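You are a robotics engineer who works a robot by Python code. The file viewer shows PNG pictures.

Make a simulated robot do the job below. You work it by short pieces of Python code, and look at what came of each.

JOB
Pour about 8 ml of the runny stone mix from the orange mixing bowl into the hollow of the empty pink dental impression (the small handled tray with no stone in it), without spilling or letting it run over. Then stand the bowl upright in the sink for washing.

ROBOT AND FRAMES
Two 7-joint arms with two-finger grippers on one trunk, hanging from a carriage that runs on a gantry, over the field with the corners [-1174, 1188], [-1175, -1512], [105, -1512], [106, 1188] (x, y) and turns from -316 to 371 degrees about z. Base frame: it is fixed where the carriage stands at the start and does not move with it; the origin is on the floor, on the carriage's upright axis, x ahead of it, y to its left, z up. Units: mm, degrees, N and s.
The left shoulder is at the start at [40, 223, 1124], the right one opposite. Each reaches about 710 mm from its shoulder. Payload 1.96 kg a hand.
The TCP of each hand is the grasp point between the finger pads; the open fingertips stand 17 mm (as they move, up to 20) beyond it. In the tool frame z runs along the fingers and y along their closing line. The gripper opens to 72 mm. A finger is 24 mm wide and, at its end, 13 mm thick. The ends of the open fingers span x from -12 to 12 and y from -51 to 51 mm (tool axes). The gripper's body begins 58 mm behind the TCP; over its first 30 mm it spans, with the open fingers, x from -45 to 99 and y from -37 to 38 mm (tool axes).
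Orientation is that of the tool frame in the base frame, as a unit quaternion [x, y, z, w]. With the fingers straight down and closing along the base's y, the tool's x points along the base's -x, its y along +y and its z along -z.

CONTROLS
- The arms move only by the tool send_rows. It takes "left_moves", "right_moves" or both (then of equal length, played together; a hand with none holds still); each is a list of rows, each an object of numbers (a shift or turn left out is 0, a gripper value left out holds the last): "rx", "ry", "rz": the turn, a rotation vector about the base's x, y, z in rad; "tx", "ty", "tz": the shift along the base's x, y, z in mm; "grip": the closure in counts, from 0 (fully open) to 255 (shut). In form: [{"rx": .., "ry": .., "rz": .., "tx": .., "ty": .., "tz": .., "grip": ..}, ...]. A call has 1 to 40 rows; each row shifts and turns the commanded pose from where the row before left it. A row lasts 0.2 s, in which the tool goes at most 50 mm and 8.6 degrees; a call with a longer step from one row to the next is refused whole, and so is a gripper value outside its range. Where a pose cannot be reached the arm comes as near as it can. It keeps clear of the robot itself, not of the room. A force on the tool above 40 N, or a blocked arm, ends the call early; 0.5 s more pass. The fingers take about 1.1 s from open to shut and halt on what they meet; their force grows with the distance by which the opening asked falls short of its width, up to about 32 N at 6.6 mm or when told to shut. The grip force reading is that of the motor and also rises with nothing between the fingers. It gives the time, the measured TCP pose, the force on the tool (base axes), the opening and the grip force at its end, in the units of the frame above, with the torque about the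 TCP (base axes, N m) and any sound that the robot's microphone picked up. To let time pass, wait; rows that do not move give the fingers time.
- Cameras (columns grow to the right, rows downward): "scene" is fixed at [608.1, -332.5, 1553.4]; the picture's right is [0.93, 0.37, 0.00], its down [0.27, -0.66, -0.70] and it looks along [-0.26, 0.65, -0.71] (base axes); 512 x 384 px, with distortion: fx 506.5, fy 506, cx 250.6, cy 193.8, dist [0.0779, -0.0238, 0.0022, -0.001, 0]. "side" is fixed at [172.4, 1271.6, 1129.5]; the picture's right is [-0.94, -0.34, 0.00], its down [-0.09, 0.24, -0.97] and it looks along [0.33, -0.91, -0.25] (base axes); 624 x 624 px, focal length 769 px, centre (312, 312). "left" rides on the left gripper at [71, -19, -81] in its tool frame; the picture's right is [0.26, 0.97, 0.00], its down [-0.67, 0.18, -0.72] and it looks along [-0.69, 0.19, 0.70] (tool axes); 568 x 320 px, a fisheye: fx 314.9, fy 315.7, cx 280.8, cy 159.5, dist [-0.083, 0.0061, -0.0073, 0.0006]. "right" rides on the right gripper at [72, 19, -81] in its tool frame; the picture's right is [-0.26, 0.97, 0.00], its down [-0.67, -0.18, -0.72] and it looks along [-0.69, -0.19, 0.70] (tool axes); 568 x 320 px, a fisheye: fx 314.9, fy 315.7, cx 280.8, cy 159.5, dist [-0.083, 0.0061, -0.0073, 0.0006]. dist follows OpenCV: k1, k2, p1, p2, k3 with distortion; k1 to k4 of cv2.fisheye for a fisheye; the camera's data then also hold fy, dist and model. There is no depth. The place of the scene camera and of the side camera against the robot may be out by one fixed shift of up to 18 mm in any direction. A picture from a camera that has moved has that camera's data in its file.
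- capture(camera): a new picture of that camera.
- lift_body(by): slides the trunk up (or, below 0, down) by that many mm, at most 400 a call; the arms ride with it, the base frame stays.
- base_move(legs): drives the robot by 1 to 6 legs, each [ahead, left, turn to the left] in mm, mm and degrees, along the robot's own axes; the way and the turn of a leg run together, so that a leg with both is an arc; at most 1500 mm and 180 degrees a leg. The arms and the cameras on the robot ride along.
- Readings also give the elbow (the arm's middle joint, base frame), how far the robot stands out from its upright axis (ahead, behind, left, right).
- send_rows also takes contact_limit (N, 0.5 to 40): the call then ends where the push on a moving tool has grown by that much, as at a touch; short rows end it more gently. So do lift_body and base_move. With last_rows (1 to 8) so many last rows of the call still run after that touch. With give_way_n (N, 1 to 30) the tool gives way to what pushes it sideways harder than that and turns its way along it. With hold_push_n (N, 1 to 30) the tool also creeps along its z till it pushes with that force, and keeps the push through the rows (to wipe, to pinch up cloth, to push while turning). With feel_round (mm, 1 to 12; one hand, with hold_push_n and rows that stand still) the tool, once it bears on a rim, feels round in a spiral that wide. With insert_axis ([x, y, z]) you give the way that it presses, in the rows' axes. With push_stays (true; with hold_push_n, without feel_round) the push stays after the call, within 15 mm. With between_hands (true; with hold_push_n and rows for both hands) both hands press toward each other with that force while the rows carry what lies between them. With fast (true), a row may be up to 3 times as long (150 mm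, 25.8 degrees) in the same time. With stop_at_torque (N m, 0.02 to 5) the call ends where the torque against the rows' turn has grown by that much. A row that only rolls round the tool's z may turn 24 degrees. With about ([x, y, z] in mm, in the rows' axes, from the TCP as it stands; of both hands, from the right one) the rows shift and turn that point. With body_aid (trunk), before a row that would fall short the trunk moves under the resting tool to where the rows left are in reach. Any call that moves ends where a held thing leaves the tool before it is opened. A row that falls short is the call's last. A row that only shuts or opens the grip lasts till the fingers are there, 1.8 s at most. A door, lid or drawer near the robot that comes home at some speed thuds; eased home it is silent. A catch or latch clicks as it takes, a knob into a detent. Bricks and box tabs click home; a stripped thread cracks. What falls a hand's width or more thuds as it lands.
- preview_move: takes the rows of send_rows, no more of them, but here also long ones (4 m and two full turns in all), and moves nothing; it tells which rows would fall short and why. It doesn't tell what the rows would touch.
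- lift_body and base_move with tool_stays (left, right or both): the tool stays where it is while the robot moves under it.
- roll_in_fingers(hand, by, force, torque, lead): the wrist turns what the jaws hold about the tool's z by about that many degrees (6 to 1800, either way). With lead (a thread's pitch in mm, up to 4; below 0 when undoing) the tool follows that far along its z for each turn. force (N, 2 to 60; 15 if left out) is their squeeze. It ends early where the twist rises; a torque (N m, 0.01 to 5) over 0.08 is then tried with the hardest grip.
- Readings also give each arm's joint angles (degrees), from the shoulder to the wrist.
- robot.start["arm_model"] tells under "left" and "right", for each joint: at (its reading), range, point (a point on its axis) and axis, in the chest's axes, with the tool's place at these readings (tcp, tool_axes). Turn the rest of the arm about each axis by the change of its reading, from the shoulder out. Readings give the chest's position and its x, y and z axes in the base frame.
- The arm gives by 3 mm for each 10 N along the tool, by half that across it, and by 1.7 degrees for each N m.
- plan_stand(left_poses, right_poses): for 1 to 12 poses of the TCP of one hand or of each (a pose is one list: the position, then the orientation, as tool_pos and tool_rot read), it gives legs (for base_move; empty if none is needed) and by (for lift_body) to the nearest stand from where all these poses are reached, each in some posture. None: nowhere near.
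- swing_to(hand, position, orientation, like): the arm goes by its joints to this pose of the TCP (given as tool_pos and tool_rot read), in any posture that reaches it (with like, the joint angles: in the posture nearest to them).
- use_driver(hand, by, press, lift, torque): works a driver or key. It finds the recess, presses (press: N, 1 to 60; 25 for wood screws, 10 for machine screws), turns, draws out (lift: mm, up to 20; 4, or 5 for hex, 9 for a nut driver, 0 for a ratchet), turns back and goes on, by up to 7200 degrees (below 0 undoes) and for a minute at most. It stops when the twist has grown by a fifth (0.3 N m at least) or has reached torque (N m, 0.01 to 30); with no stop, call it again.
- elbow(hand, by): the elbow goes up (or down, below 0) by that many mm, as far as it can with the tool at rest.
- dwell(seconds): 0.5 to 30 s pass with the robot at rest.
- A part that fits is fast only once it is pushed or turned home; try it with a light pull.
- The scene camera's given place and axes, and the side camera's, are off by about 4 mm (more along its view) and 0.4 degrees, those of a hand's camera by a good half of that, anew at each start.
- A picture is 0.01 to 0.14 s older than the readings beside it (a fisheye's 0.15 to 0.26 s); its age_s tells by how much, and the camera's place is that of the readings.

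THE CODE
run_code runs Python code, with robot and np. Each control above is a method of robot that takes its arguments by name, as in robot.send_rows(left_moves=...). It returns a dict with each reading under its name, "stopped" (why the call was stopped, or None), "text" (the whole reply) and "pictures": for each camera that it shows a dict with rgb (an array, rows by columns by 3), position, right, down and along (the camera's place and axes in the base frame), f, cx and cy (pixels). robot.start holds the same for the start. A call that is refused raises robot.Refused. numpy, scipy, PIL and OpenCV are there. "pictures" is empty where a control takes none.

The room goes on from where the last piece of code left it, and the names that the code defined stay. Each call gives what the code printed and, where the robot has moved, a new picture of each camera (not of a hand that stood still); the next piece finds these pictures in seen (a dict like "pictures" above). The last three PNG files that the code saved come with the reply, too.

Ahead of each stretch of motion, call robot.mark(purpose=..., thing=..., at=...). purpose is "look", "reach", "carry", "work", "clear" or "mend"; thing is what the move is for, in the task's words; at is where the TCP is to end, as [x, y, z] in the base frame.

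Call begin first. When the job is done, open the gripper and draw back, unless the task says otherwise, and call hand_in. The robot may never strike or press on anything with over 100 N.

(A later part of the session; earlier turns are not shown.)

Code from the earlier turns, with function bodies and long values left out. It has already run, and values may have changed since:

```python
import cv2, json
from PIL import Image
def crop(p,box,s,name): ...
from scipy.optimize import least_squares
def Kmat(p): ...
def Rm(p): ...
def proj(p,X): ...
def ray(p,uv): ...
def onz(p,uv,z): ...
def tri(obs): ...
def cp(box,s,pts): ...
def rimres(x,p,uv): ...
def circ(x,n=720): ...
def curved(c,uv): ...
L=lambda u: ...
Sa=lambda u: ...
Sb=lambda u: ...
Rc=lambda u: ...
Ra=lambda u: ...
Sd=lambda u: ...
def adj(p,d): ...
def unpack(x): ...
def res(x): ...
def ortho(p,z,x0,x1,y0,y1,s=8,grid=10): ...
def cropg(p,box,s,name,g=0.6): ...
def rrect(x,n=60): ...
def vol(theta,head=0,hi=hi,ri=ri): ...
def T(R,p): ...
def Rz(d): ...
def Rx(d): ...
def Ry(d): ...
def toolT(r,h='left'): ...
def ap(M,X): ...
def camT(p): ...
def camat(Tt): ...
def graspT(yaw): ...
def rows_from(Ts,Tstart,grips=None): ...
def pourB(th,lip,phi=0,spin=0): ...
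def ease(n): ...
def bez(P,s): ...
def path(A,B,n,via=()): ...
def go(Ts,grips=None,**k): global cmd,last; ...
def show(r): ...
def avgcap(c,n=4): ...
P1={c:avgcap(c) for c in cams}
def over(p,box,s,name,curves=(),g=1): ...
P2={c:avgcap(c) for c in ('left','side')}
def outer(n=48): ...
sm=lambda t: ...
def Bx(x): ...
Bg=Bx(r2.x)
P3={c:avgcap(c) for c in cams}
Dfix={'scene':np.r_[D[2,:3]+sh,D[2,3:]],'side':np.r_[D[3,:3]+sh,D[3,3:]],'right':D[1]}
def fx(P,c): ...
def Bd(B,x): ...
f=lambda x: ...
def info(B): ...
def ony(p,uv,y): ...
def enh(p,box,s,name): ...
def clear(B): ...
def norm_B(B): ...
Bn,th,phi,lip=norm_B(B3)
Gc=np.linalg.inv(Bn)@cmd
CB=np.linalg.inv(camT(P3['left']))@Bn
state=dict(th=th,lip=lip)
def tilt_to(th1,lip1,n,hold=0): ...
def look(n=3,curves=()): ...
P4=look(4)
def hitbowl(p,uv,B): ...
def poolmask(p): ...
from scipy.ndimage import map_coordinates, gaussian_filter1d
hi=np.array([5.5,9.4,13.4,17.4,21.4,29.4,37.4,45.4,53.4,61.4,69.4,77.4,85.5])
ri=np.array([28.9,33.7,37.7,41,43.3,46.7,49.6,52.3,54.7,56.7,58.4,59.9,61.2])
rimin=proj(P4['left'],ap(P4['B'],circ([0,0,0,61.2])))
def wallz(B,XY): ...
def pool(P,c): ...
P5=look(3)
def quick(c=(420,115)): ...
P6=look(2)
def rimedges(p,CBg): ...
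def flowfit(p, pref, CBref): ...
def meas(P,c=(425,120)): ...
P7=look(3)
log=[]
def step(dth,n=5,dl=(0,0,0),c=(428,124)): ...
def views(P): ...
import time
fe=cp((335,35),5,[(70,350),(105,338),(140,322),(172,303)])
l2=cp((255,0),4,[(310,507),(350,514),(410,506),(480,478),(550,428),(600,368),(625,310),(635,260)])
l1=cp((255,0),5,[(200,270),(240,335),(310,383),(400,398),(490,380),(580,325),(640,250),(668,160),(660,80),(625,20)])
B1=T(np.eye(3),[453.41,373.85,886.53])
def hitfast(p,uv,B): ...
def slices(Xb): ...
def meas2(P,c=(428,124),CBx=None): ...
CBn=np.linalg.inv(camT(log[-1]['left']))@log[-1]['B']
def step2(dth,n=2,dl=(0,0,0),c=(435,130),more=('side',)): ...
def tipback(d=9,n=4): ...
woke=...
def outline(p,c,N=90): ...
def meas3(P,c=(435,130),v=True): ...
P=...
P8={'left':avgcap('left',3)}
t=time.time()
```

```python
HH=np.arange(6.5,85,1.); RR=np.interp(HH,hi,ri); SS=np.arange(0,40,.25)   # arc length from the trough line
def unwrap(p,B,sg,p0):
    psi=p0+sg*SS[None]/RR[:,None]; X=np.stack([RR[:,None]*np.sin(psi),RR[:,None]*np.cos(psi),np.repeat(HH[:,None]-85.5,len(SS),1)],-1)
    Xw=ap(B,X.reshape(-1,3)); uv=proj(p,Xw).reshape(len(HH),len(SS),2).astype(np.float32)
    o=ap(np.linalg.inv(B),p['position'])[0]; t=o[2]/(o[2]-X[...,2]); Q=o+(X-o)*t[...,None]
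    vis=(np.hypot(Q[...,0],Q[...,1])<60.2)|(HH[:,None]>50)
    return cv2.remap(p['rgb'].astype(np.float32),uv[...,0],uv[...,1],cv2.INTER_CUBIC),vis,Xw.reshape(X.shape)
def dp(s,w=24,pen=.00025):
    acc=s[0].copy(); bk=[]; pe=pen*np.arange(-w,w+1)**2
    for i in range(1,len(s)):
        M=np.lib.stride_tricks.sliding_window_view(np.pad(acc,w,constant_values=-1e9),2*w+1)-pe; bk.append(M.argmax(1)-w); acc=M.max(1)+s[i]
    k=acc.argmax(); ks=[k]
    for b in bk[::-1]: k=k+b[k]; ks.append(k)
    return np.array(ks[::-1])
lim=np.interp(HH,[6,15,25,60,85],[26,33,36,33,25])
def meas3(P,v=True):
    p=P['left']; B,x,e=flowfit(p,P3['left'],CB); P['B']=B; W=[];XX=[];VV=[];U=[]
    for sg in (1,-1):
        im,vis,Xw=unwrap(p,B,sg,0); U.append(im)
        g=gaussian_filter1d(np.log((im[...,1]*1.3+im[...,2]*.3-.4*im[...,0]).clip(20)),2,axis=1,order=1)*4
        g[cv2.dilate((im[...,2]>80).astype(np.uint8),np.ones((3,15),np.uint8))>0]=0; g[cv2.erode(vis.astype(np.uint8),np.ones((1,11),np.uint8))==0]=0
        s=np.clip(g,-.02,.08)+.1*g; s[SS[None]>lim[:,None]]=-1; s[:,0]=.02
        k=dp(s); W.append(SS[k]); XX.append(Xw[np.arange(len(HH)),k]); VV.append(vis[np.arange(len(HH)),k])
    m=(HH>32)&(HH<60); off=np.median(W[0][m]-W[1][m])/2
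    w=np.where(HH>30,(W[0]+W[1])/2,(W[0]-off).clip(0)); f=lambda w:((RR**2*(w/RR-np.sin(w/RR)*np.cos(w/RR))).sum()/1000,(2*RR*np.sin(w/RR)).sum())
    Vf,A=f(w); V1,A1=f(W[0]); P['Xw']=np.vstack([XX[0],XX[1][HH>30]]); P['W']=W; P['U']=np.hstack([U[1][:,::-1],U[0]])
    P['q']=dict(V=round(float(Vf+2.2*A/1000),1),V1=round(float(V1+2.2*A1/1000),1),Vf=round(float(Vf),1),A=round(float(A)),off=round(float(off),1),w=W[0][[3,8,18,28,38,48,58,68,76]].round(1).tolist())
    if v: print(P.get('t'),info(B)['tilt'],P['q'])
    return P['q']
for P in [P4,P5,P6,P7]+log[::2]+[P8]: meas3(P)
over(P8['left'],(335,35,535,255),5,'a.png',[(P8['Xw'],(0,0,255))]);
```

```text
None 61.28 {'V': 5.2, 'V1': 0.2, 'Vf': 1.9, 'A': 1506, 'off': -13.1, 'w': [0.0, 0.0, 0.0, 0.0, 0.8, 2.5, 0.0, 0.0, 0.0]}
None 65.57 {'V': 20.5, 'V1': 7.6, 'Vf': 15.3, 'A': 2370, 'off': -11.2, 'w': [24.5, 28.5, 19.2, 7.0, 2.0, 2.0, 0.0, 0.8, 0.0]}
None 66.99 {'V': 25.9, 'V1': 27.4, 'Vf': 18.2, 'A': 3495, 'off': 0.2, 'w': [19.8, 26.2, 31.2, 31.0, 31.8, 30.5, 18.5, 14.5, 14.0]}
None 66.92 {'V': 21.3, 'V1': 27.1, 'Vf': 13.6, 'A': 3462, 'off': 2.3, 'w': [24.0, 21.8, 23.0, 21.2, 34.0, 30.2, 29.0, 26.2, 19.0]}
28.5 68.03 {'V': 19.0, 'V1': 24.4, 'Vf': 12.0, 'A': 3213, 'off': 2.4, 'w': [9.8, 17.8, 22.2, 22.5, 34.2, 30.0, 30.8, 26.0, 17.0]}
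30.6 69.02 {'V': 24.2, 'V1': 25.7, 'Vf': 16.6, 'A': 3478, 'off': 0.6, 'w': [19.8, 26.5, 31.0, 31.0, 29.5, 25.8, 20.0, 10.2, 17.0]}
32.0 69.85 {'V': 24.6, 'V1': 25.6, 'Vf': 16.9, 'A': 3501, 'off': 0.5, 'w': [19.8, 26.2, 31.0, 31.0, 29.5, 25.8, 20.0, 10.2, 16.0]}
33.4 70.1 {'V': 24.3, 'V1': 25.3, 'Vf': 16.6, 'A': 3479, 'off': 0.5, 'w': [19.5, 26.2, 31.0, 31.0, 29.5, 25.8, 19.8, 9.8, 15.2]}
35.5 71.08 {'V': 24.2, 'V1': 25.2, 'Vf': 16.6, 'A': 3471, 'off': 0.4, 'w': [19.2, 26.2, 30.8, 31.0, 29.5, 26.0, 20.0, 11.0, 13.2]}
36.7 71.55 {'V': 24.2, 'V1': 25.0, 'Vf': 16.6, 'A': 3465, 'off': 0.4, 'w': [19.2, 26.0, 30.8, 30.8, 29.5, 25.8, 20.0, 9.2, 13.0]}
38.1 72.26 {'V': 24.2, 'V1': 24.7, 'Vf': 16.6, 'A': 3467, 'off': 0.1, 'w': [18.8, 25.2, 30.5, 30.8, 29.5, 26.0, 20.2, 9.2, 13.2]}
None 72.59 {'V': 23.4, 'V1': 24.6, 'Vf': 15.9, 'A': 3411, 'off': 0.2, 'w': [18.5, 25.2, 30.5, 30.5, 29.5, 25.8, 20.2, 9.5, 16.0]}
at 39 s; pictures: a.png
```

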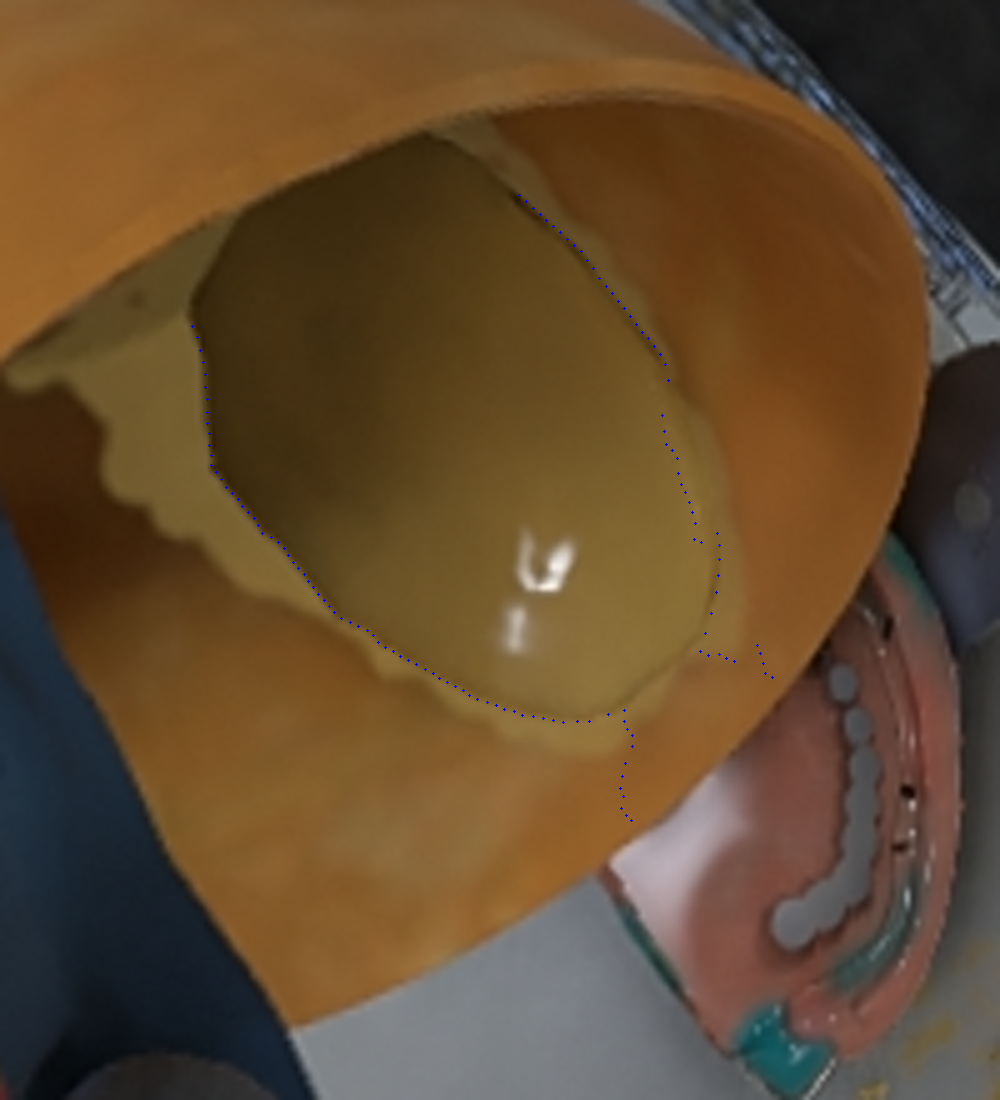

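```python
def meas3(P,v=True):
    p=P['left']; B,x,e=flowfit(p,P3['left'],CB); P['B']=B; W=[];XX=[];U=[]
    for sg in (1,-1):
        im,vis,Xw=unwrap(p,B,sg,0); U.append(im)
        g=gaussian_filter1d(np.log((im[...,1]*1.3+im[...,2]*.3-.4*im[...,0]).clip(20)),2,axis=1,order=1)*4
        g[cv2.dilate(((im[...,2]>.6*im[...,1])&(im[...,2]>80)).astype(np.uint8),np.ones((5,21),np.uint8))>0]=0; g[cv2.erode(vis.astype(np.uint8),np.ones((1,11),np.uint8))==0]=0
        sm_=cv2.blur(im,(5,1)); dry=(sm_[...,1]/sm_[...,0]<.72)&vis
        s=np.clip(g,-.02,.08)+.1*g-.004*np.cumsum(dry,1)*(HH[:,None]>60); s[SS[None]>lim[:,None]]=-1; s[:,0]=.0
        k=dp(s); W.append(SS[k]); XX.append(Xw[np.arange(len(HH)),k])
    m=(HH>32)&(HH<50); off=np.clip(np.median(W[0][m]-W[1][m])/2,-1,1)
    w=(W[0]-off).clip(0); f=lambda w:((RR**2*(w/RR-np.sin(w/RR)*np.cos(w/RR))).sum()/1000,(2*RR*np.sin(w/RR)).sum())
    Vf,A=f(w); V1,A1=f(W[0]); P['Xw']=np.vstack([XX[0],XX[1][HH>30]]); P['W']=W; P['U']=np.hstack([U[1][:,::-1],U[0]])
    P['q']=dict(V=round(float(Vf+2.2*A/1000),1),V1=round(float(V1+2.2*A1/1000),1),Vf=round(float(Vf),1),A=round(float(A)),off=round(float(off),1),w=W[0][[3,8,18,28,38,48,58,68,76]].round(1).tolist())
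    if v: print(P.get('t'),info(B)['tilt'],P['q'])
    return P['q']
for P in [P4,P5,P6,P7]+log[::2]+[P8]: meas3(P)
over(P8['left'],(335,35,535,255),5,'a.png',[(P8['Xw'],(0,0,255))]);
```

```text
None 61.28 {'V': 22.9, 'V1': 23.4, 'Vf': 16.5, 'A': 2939, 'off': 0.2, 'w': [24.8, 29.5, 32.5, 30.5, 27.8, 22.2, 9.0, 0.0, 0.0]}
None 65.57 {'V': 22.8, 'V1': 23.5, 'Vf': 16.4, 'A': 2938, 'off': 0.4, 'w': [24.5, 29.5, 32.5, 30.5, 27.8, 22.2, 9.5, 0.5, 0.0]}
None 66.99 {'V': 25.1, 'V1': 25.6, 'Vf': 17.9, 'A': 3266, 'off': 0.2, 'w': [20.5, 27.0, 32.2, 32.0, 31.8, 25.8, 19.5, 0.5, 0.0]}
None 66.92 {'V': 23.5, 'V1': 24.5, 'Vf': 16.4, 'A': 3228, 'off': 0.5, 'w': [20.2, 26.0, 30.8, 30.8, 29.5, 25.8, 19.8, 1.8, 0.0]}
28.5 68.03 {'V': 22.8, 'V1': 24.1, 'Vf': 15.8, 'A': 3193, 'off': 0.6, 'w': [19.0, 26.0, 30.8, 30.8, 29.5, 25.5, 20.0, 2.2, 0.0]}
30.6 69.02 {'V': 23.0, 'V1': 24.5, 'Vf': 16.0, 'A': 3184, 'off': 0.8, 'w': [19.8, 26.5, 31.0, 31.0, 29.5, 25.8, 20.0, 0.8, 0.0]}
32.0 69.85 {'V': 23.2, 'V1': 24.5, 'Vf': 16.2, 'A': 3203, 'off': 0.6, 'w': [19.8, 26.2, 31.0, 31.0, 29.5, 25.8, 20.0, 1.0, 0.0]}
33.4 70.1 {'V': 23.1, 'V1': 24.4, 'Vf': 16.1, 'A': 3198, 'off': 0.6, 'w': [19.5, 26.2, 31.0, 31.0, 29.5, 25.8, 19.8, 1.8, 0.0]}
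35.5 71.08 {'V': 23.3, 'V1': 24.3, 'Vf': 16.2, 'A': 3221, 'off': 0.5, 'w': [19.2, 26.2, 30.8, 31.0, 29.5, 26.0, 20.0, 1.2, 0.0]}
36.7 71.55 {'V': 23.4, 'V1': 24.1, 'Vf': 16.3, 'A': 3226, 'off': 0.4, 'w': [19.2, 26.0, 30.8, 30.8, 29.5, 25.8, 20.0, 1.5, 0.0]}
38.1 72.26 {'V': 23.3, 'V1': 23.8, 'Vf': 16.2, 'A': 3244, 'off': 0.2, 'w': [18.8, 25.2, 30.5, 30.8, 29.5, 26.0, 20.2, 2.5, 0.0]}
None 72.59 {'V': 23.5, 'V1': 23.7, 'Vf': 16.3, 'A': 3272, 'off': 0.1, 'w': [18.5, 25.2, 30.5, 30.5, 29.5, 25.8, 20.2, 5.2, 0.0]}
at 39 s; pictures: a.png
```

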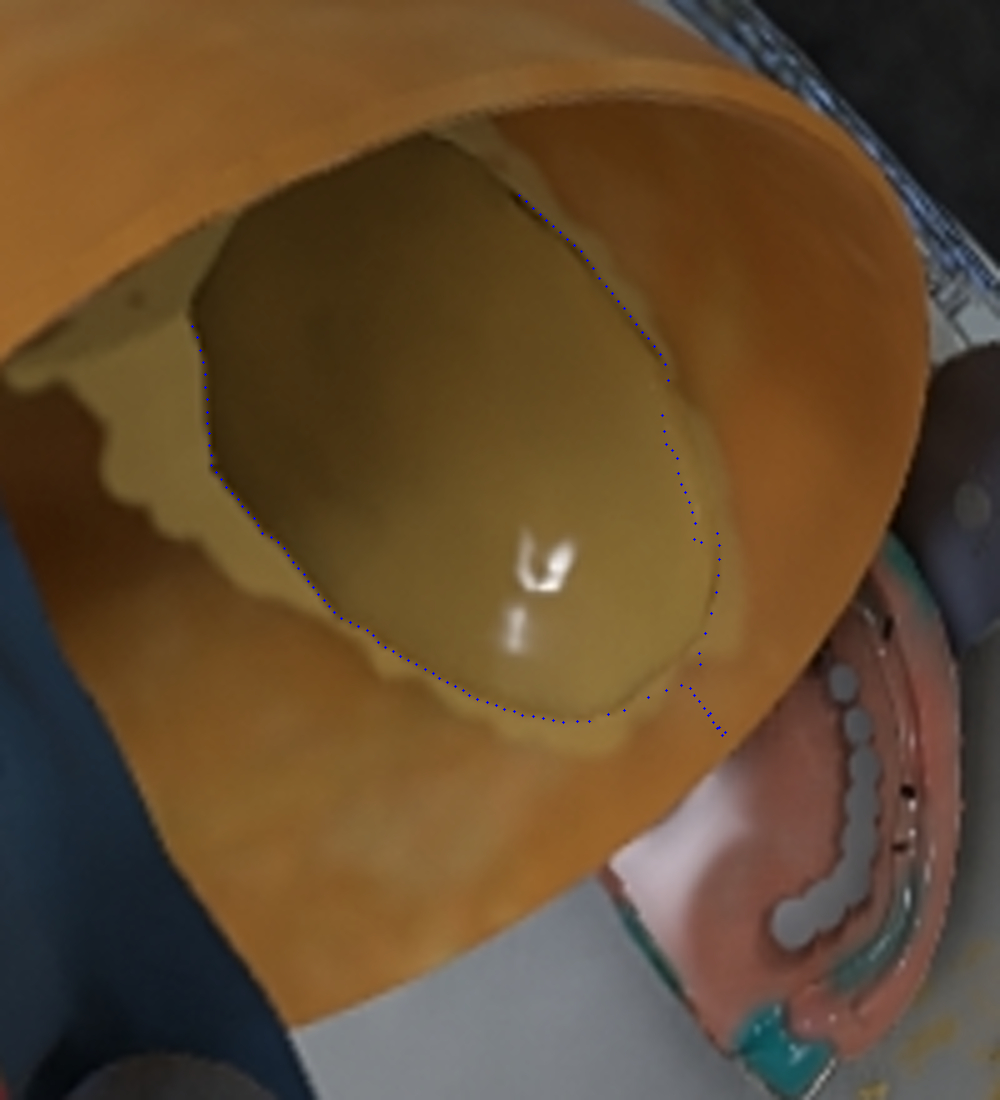

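```python
def step2(dth,n=2,dl=(0,0,0),more=('side',)):
    th0,l0=state['th'],state['lip']; dl=np.array(dl,float)
    Bs=[pourB(th0+dth*s,l0+dl*s,phi) for s in np.arange(1,n+1)/n]
    r=go([B@Gc for B in Bs]); state.update(th=th0+dth,lip=l0+dl)
    P={k:robot.capture(camera=k)['pictures'][k] for k in tuple(more)+('left',)}; P['t']=r['clock']
    print(round(state['th'],1),r['stopped'],end=' ')
    try: meas3(P)
    except Exception as e: print('meas failed',e); P['Xw']=np.zeros((1,3)); P['q']=None
    log.append(P); return P
def strip(Ps,name):
    ims=[]
    for P in Ps:
        a=over(P['left'],(360,50,540,260),2,None,[(P['Xw'][::2],(0,0,255))])
        b=over(P['side'],(385,280,457,335),5,None) if 'side' in P else np.zeros((275,360,3),np.uint8)
        cv2.putText(a,str(P.get('t')),(5,410),0,.7,(255,255,255),2); ims.append(np.vstack([a,b]))
    while len(ims)%4: ims.append(np.zeros_like(ims[0]))
    Image.fromarray(np.vstack([np.hstack(ims[i:i+4]) for i in range(0,len(ims),4)])).save(name)
n0=len(log); woke=False
for i in range(6):
    P=step2(0.4,2,(0,0,-0.2),more=())
    if P['q'] is None or P['q']['w'][7]>9 or P['q']['w'][1]<23.5: woke=True; break
if woke:
    for i in range(7):
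        if P['q'] is None or P['q']['V']<18.6: tipback(); print('tipped back'); break
        P=step2(0,1)
P={k:robot.capture(camera=k)['pictures'][k] for k in('left','right','side')}; meas3(P); views(P); strip((log[n0:]+[P])[-8:],'c.png')
```

```text
75.2 None 39.3 73.34 {'V': 23.4, 'V1': 23.6, 'Vf': 16.2, 'A': 3252, 'off': 0.1, 'w': [18.2, 25.0, 30.2, 30.5, 29.5, 25.8, 20.2, 3.0, 0.0]}
75.6 None 40.0 73.67 {'V': 26.0, 'V1': 26.0, 'Vf': 18.4, 'A': 3442, 'off': 0.0, 'w': [18.0, 25.2, 29.5, 30.8, 34.0, 32.5, 21.8, 9.0, 0.0]}
76.0 None 40.7 73.77 {'V': 23.9, 'V1': 22.9, 'Vf': 16.2, 'A': 3489, 'off': -0.5, 'w': [11.5, 19.2, 26.5, 29.5, 30.2, 28.2, 25.5, 13.8, 3.0]}
76.0 None 41.2 73.58 {'V': 24.2, 'V1': 23.2, 'Vf': 16.3, 'A': 3597, 'off': -0.5, 'w': [8.5, 19.2, 26.8, 29.0, 29.5, 28.0, 25.5, 21.5, 10.0]}
76.0 None 41.9 73.58 {'V': 24.1, 'V1': 23.3, 'Vf': 16.1, 'A': 3609, 'off': -0.4, 'w': [8.5, 19.2, 26.8, 29.0, 29.5, 28.0, 25.5, 21.5, 12.5]}
76.0 None 42.2 73.65 {'V': 24.2, 'V1': 23.2, 'Vf': 16.3, 'A': 3612, 'off': -0.5, 'w': [8.2, 19.0, 26.5, 29.0, 29.5, 28.0, 25.5, 21.5, 11.5]}
76.0 None 42.5 73.69 {'V': 24.1, 'V1': 23.3, 'Vf': 16.1, 'A': 3624, 'off': -0.4, 'w': [8.5, 19.0, 26.8, 29.0, 29.5, 28.2, 25.5, 21.8, 11.2]}
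76.0 None 42.8 73.5 {'V': 24.3, 'V1': 23.4, 'Vf': 16.3, 'A': 3630, 'off': -0.4, 'w': [8.8, 19.2, 26.8, 29.0, 29.5, 28.2, 25.5, 21.5, 10.8]}
76.0 None 43.1 73.49 {'V': 24.3, 'V1': 23.5, 'Vf': 16.3, 'A': 3648, 'off': -0.4, 'w': [8.8, 19.2, 26.8, 29.2, 29.5, 28.2, 25.5, 21.5, 12.8]}
76.0 None 43.4 73.51 {'V': 24.5, 'V1': 23.7, 'Vf': 16.4, 'A': 3664, 'off': -0.4, 'w': [8.8, 19.2, 26.8, 29.2, 29.5, 28.2, 25.5, 21.5, 13.2]}
None 73.42 {'V': 24.3, 'V1': 23.8, 'Vf': 16.3, 'A': 3649, 'off': -0.2, 'w': [9.0, 19.5, 27.0, 29.2, 29.8, 28.5, 25.5, 21.5, 13.2]}
at 43 s; pictures: scene, side, a.png, b.png, c.png
```

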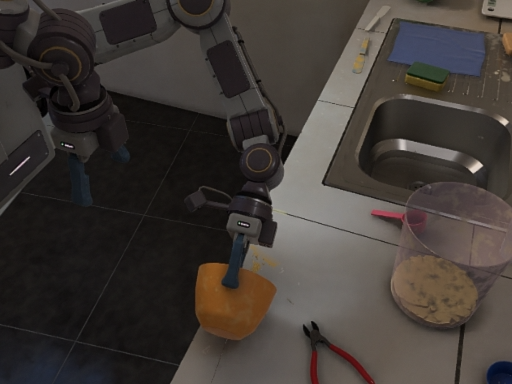

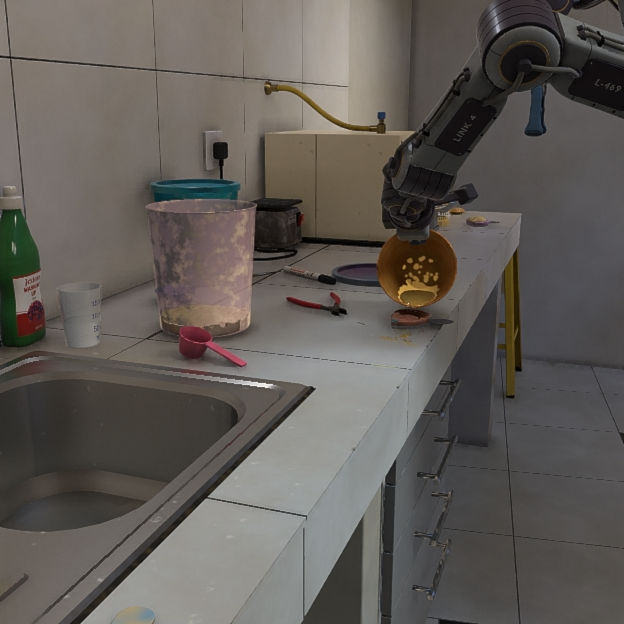

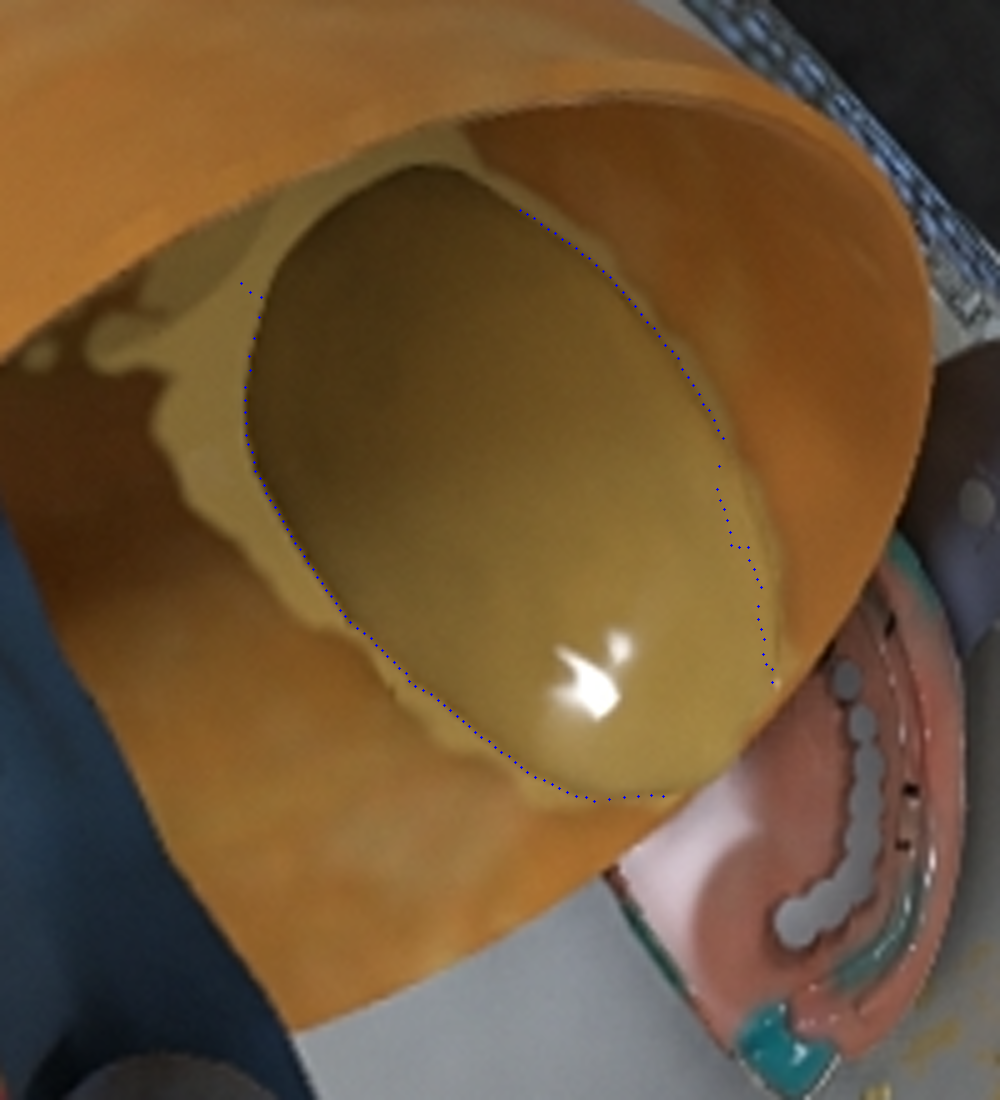

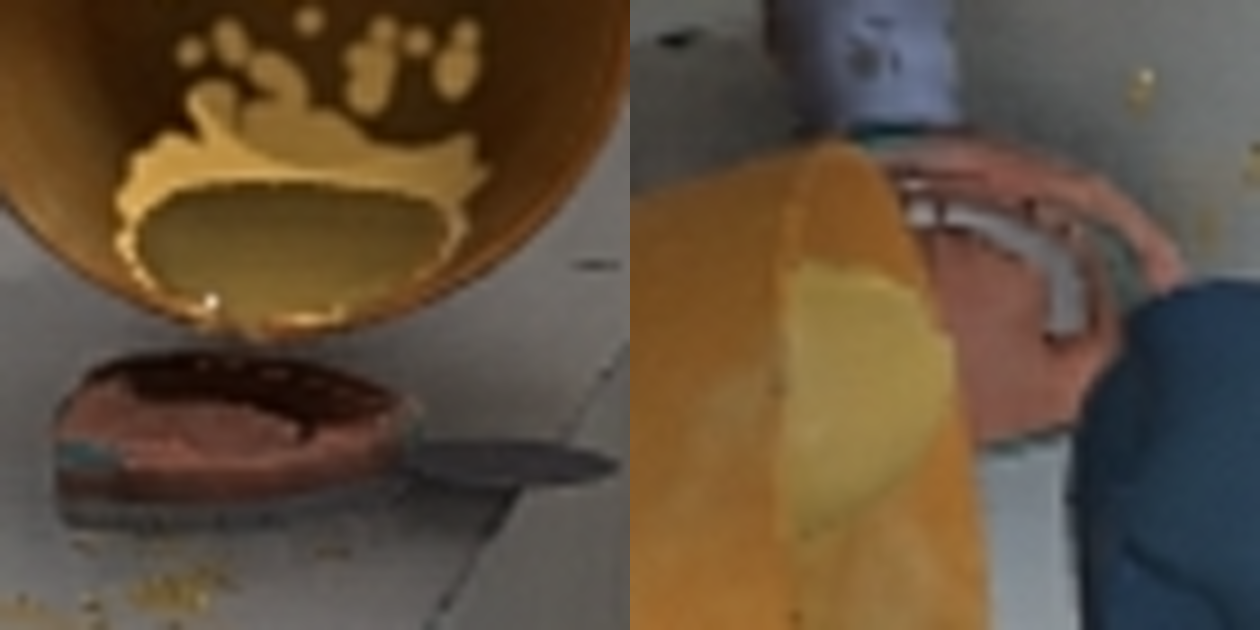

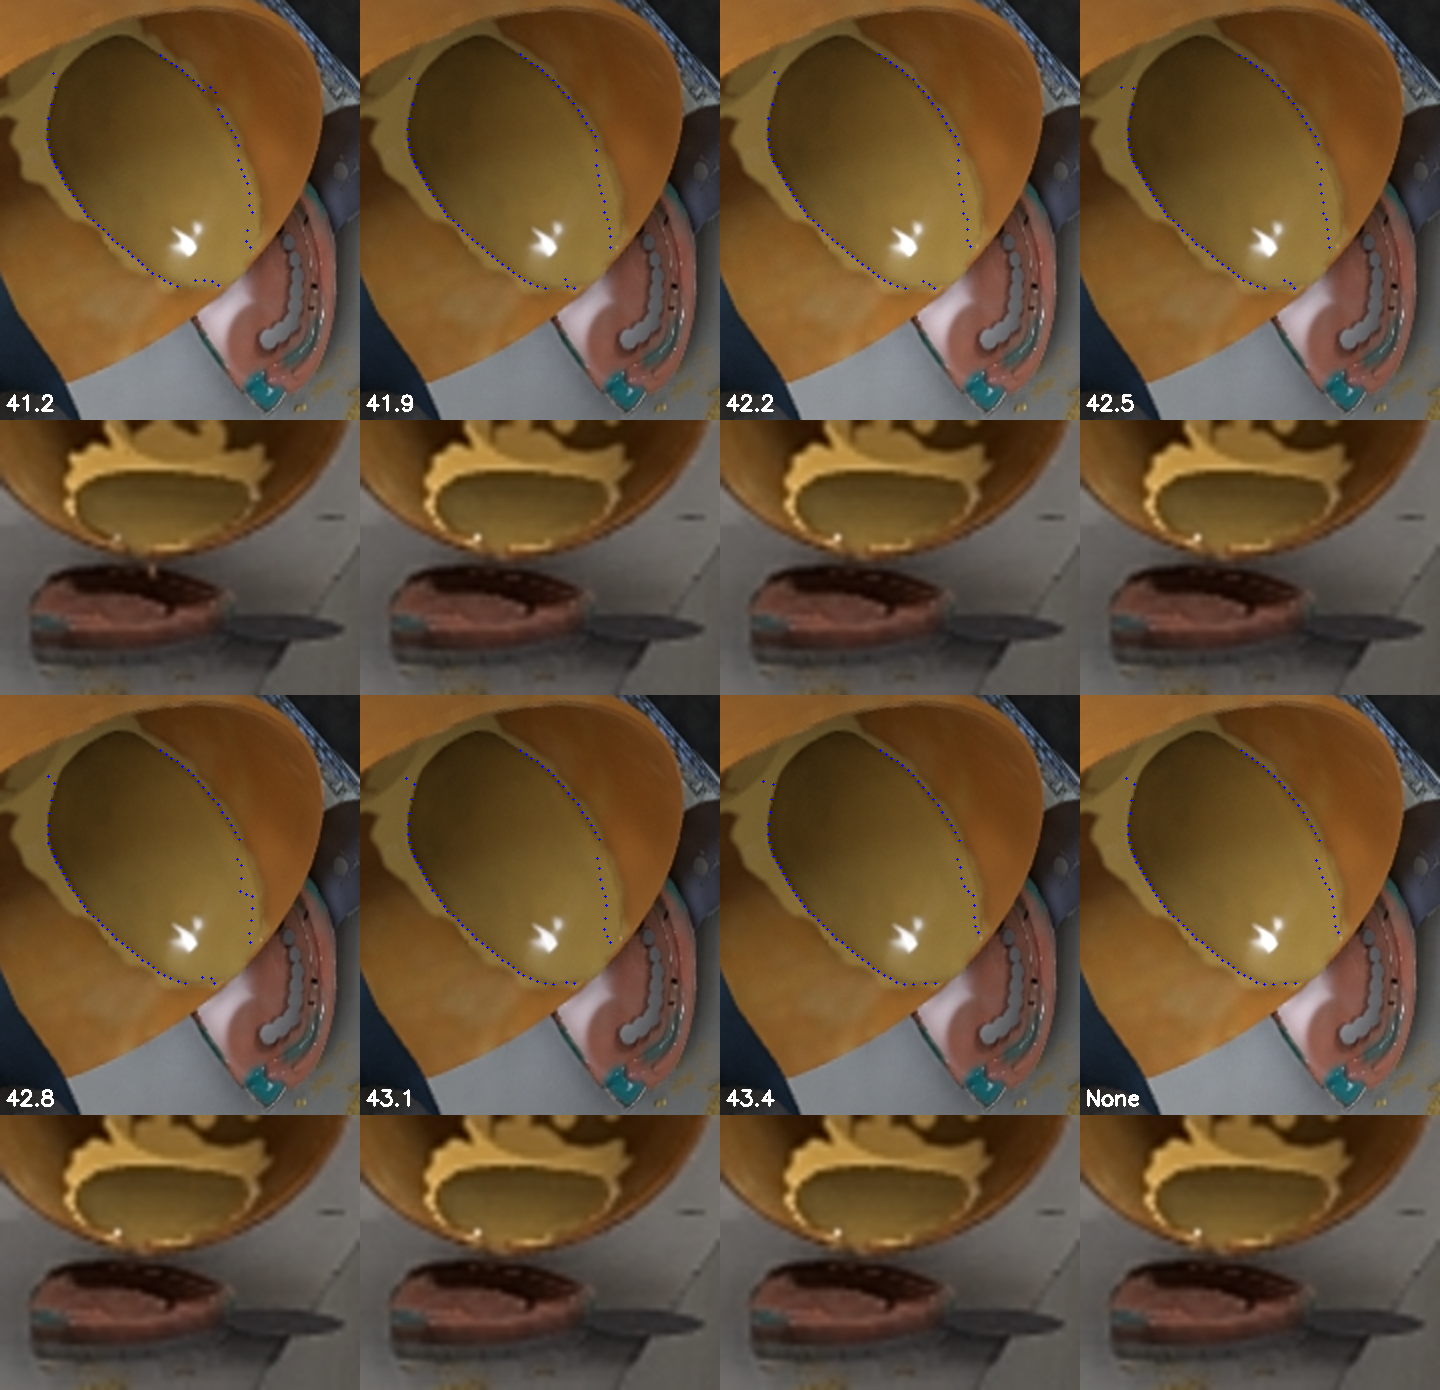

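```python
Image.fromarray(np.hstack([over(P['left'],(345,50,525,230),3,None) for P in log[n0:n0+3]])).save('a.png')
print(ony(adj(log[n0+3]['side'],Dfix['side']),[385+152.5/5-.5,280+(570-420)/5-.5],118))
P9={k:avgcap(k,3) for k in('left','right','side')}; meas3(P9); print(info(P9['B']))
Image.fromarray(np.hstack([over(P9['side'],(385,270,455,340),9,None),over(P9['right'],(325,40,395,110),9,None)])).save('b.png')
# thin-layer model of the flow along the bowl's wall
Hs=np.arange(7.5,85,4.); Rs=np.interp(Hs,hi,ri); dg=np.linspace(0,20,201)
AR=np.array([r*r*(np.arccos(1-dg/r)-(1-dg/r)*np.sqrt(1-(1-dg/r)**2)) for r in Rs])
def sim(a,thf,T_,nu,ty,dt=.002):
    a=a.copy(); out=0; rec=[]; xi=np.linspace(-1,1,13)
    for k in range(int(T_/dt)):
        t=np.radians(thf(k*dt)); d=np.array([np.interp(a[i],AR[i],dg) for i in range(len(a))])
        z=Hs*np.cos(t)-(Rs-d)*np.sin(t); z=np.r_[z,87.5*np.cos(t)-(61.3-2.5)*np.sin(t)]; S_=-np.diff(z)/4.2
        df=np.where(S_>0,d,np.r_[d[1:],0]); w=np.sqrt(2*Rs*df); hh=df[:,None]*(1-xi**2); Y=(hh-ty/np.abs(S_[:,None]).clip(1e-4)).clip(0)
        Q=9810*S_/(6*nu)*(Y*Y*(3*hh-Y)).mean(1)*2*w
        a-=np.diff(np.r_[0,Q])*dt/4; a=a.clip(0); out+=Q[-1]*dt/1000
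        if k%int(.25/dt)==0: rec.append((round(out,1),round(a[:7].sum()*4/1000,1)))
    return a,np.array(rec).T
def a_of(P):
    w=np.interp(Hs,HH,P['W'][0])/Rs; return Rs**2*(w-np.sin(w)*np.cos(w))+2.2*2*Rs*np.sin(w)
print([round(a_of(P)[:7].sum()*4/1000,1) for P in log[n0:n0+5]])
for nu,ty in((200,.65),(400,.6)):
    print(sim(a_of(P8),lambda t:73.6,2,nu,ty,.001)[1]); 
    for th_ in (77,78.5,80): print(th_,sim(a_of(P9),lambda t:th_,4,nu,ty,.001)[1][0])
```

```text
[[409.34 118.   824.53]]
None 73.46 {'V': 24.5, 'V1': 23.7, 'Vf': 16.4, 'A': 3669, 'off': -0.4, 'w': [9.0, 19.2, 26.8, 29.2, 29.5, 28.2, 25.5, 21.5, 13.2]}
{'tilt': np.float64(73.46), 'az': np.float64(95.4), 'lip': array([414.33, 115.98, 829.17])}
[np.float64(11.1), np.float64(10.5), np.float64(8.1), np.float64(7.5), np.float64(7.4)]
[[ 0.   0.   0.   0.   0.   0.   0.   0. ]
 [11.1  9.   8.6  8.4  8.3  8.3  8.2  8.2]]
77 [0.  0.2 0.8 1.3 1.8 2.1 2.4 2.7 2.9 3.1 3.3 3.4 3.6 3.7 3.8 3.9]
78.5 [0.  0.8 2.  2.9 3.6 4.1 4.6 4.9 5.2 5.5 5.7 5.9 6.1 6.2 6.3 6.5]
80 [0.  1.6 3.4 4.6 5.5 6.2 6.7 7.1 7.4 7.7 7.9 8.1 8.3 8.5 8.6 8.8]
[[ 0.   0.   0.   0.   0.   0.   0.   0. ]
 [11.1  9.3  8.8  8.6  8.4  8.3  8.2  8.2]]
77 [0.  0.  0.4 0.8 1.2 1.5 1.8 2.1 2.3 2.5 2.7 2.9 3.1 3.2 3.4 3.5]
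78.5 [0.  0.2 1.  1.8 2.4 3.  3.5 3.9 4.2 4.5 4.8 5.  5.3 5.5 5.6 5.8]
80 [0.  0.6 1.9 3.  3.9 4.6 5.2 5.7 6.1 6.5 6.8 7.1 7.4 7.6 7.8 8. ]
at 43 s; pictures: a.png, b.png
```

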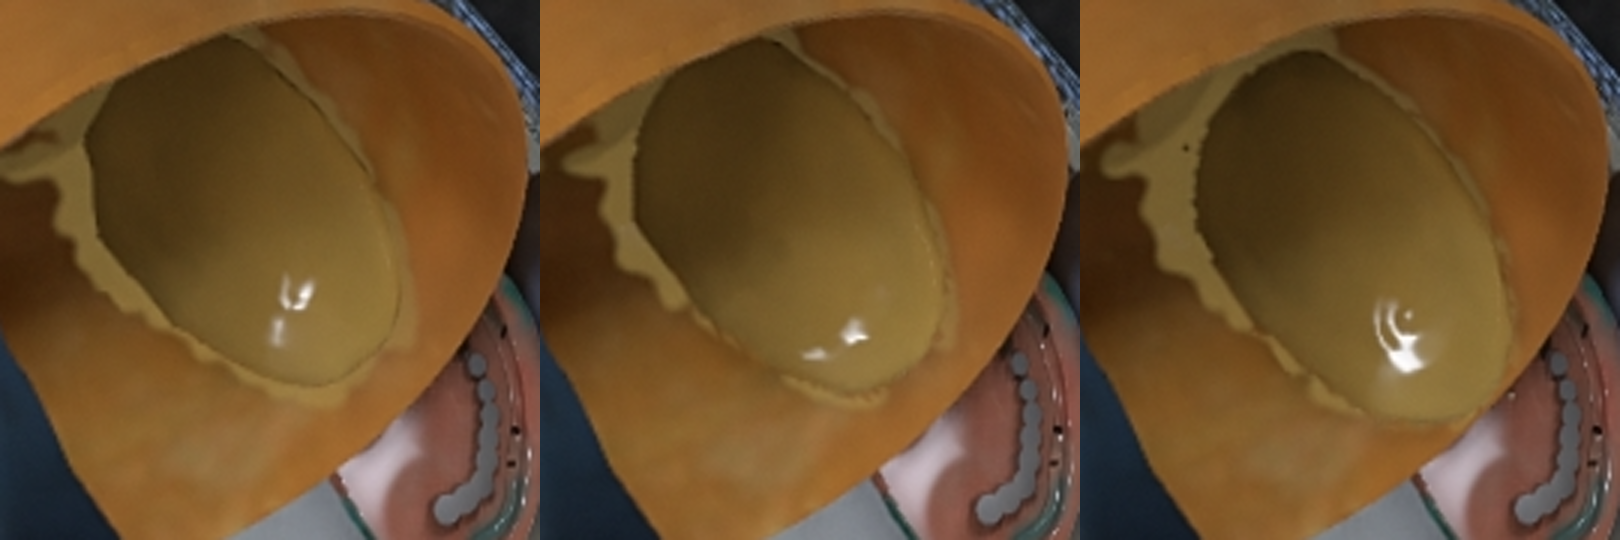

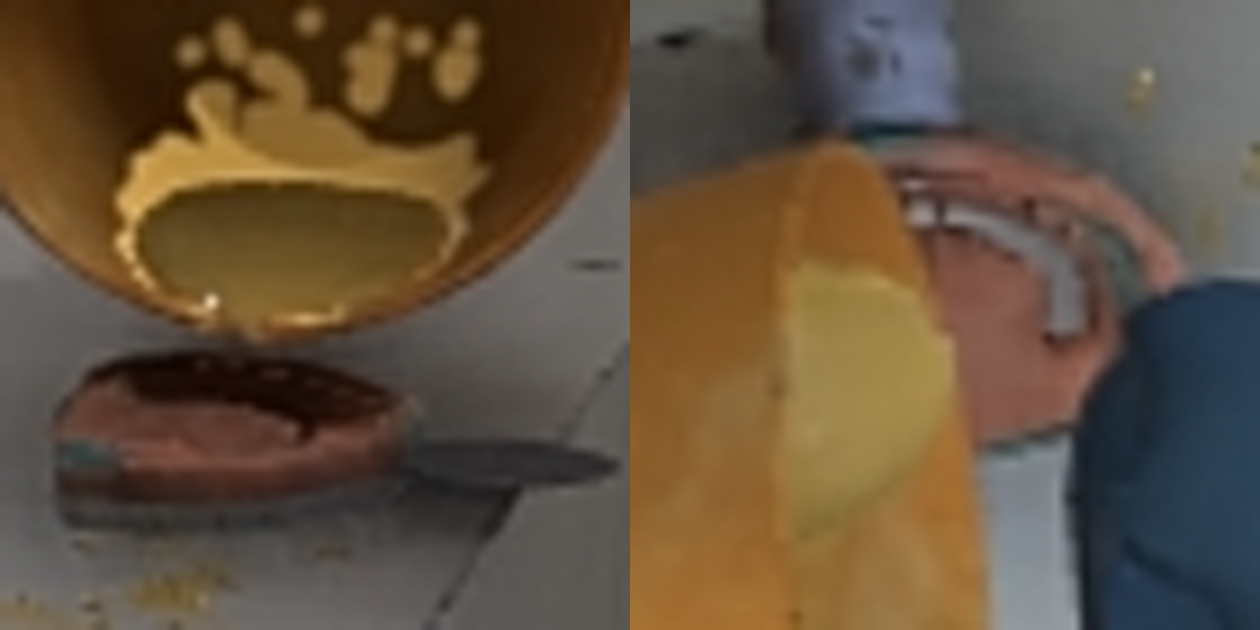

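```python
def tipback(ds=(3.5,3.5,2.5,1.5,.7)):
    th0,l0=state['th'],state['lip']; Bs=[]
    for d in np.cumsum(ds):
        l=np.array([l0[0],l0[1],max(l0[2],827+(74-(th0-d))*.7)]); Bs.append(pourB(th0-d,l,phi))
    r=go([B@Gc for B in Bs]); state.update(th=th0-d,lip=l); return r
V0=24.3; n0=len(log); woke=False; ref=P9['W'][0]
def moved(P): return P['q'] is None or np.mean(ref[7:22]-P['W'][0][7:22])>0.8 or P['q']['w'][8]>16.5
for dth,n in [(1.2,3)]*4+[(0.4,1)]*8:
    P=step2(dth,n)
    if moved(P): woke=True; break
back=False
if woke:
    hist=[(log[-2]['t'],0.)]
    for i in range(16):
        if P['q'] is None: tipback(); back=True; break
        out=max(0,V0-P['q']['V']); hist.append((P['t'],out))
        old=[h for h in hist[:-1] if P['t']-h[0]>=.55] or hist[:1]; rate=max(0,(out-old[-1][1])/(P['t']-old[-1][0]))
        if out+rate*.7>=7.1: tipback(); back=True; break
        if i>4 and rate<.15: break
        P=step2(0,1)
print('back',back,last['clock'])
P={k:robot.capture(camera=k)['pictures'][k] for k in('left','right','side')}; meas3(P); views(P); strip((log[n0:]+[P])[-8:],'c.png')
```

```text
77.2 None 44.3 74.98 {'V': 24.2, 'V1': 23.6, 'Vf': 16.2, 'A': 3622, 'off': -0.2, 'w': [9.0, 19.5, 27.0, 29.2, 29.8, 28.5, 25.5, 21.5, 11.2]}
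78.4 None 45.2 76.04 {'V': 24.1, 'V1': 23.8, 'Vf': 16.1, 'A': 3631, 'off': -0.1, 'w': [7.8, 19.2, 26.8, 29.2, 29.8, 28.5, 25.5, 21.8, 13.2]}
79.6 None 46.1 76.98 {'V': 24.3, 'V1': 23.8, 'Vf': 16.3, 'A': 3639, 'off': -0.2, 'w': [8.0, 19.5, 27.0, 29.2, 29.8, 28.5, 25.8, 21.5, 13.8]}
80.8 None 47.0 78.79 {'V': 24.2, 'V1': 24.0, 'Vf': 16.2, 'A': 3643, 'off': -0.1, 'w': [8.0, 19.2, 27.0, 29.2, 29.8, 28.5, 25.8, 21.8, 14.2]}
81.2 None 47.6 78.54 {'V': 24.0, 'V1': 24.0, 'Vf': 16.1, 'A': 3624, 'off': 0.0, 'w': [8.2, 19.0, 27.0, 29.2, 30.0, 28.8, 25.8, 21.8, 14.2]}
81.6 None 48.1 79.21 {'V': 24.1, 'V1': 24.1, 'Vf': 16.1, 'A': 3628, 'off': 0.0, 'w': [7.0, 18.8, 27.0, 29.2, 30.0, 28.8, 26.0, 22.0, 14.2]}
82.0 None 48.7 80.14 {'V': 23.3, 'V1': 25.0, 'Vf': 15.4, 'A': 3562, 'off': 0.9, 'w': [5.5, 18.0, 27.2, 29.8, 31.0, 29.2, 26.5, 23.2, 16.5]}
82.5 None 49.3 80.57 {'V': 24.7, 'V1': 26.8, 'Vf': 16.7, 'A': 3613, 'off': 1.0, 'w': [5.0, 16.0, 25.0, 28.8, 30.8, 33.2, 29.8, 27.8, 14.8]}
82.5 None 50.0 80.46 {'V': 24.8, 'V1': 27.0, 'Vf': 16.5, 'A': 3793, 'off': 1.0, 'w': [26.2, 19.2, 24.2, 26.2, 28.0, 31.2, 29.5, 26.8, 21.8]}
82.5 None 50.7 80.47 {'V': 19.3, 'V1': 21.1, 'Vf': 12.3, 'A': 3195, 'off': 1.0, 'w': [4.5, 1.8, 19.5, 24.0, 27.8, 30.5, 27.8, 26.5, 21.0]}
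back True 52.5
None 68.94 {'V': 14.7, 'V1': 16.2, 'Vf': 8.6, 'A': 2809, 'off': 1.0, 'w': [1.8, 4.5, 20.0, 23.8, 25.2, 27.2, 24.0, 17.5, 12.2]}
at 53 s; pictures: scene, left, side, a.png, b.png, c.png
```

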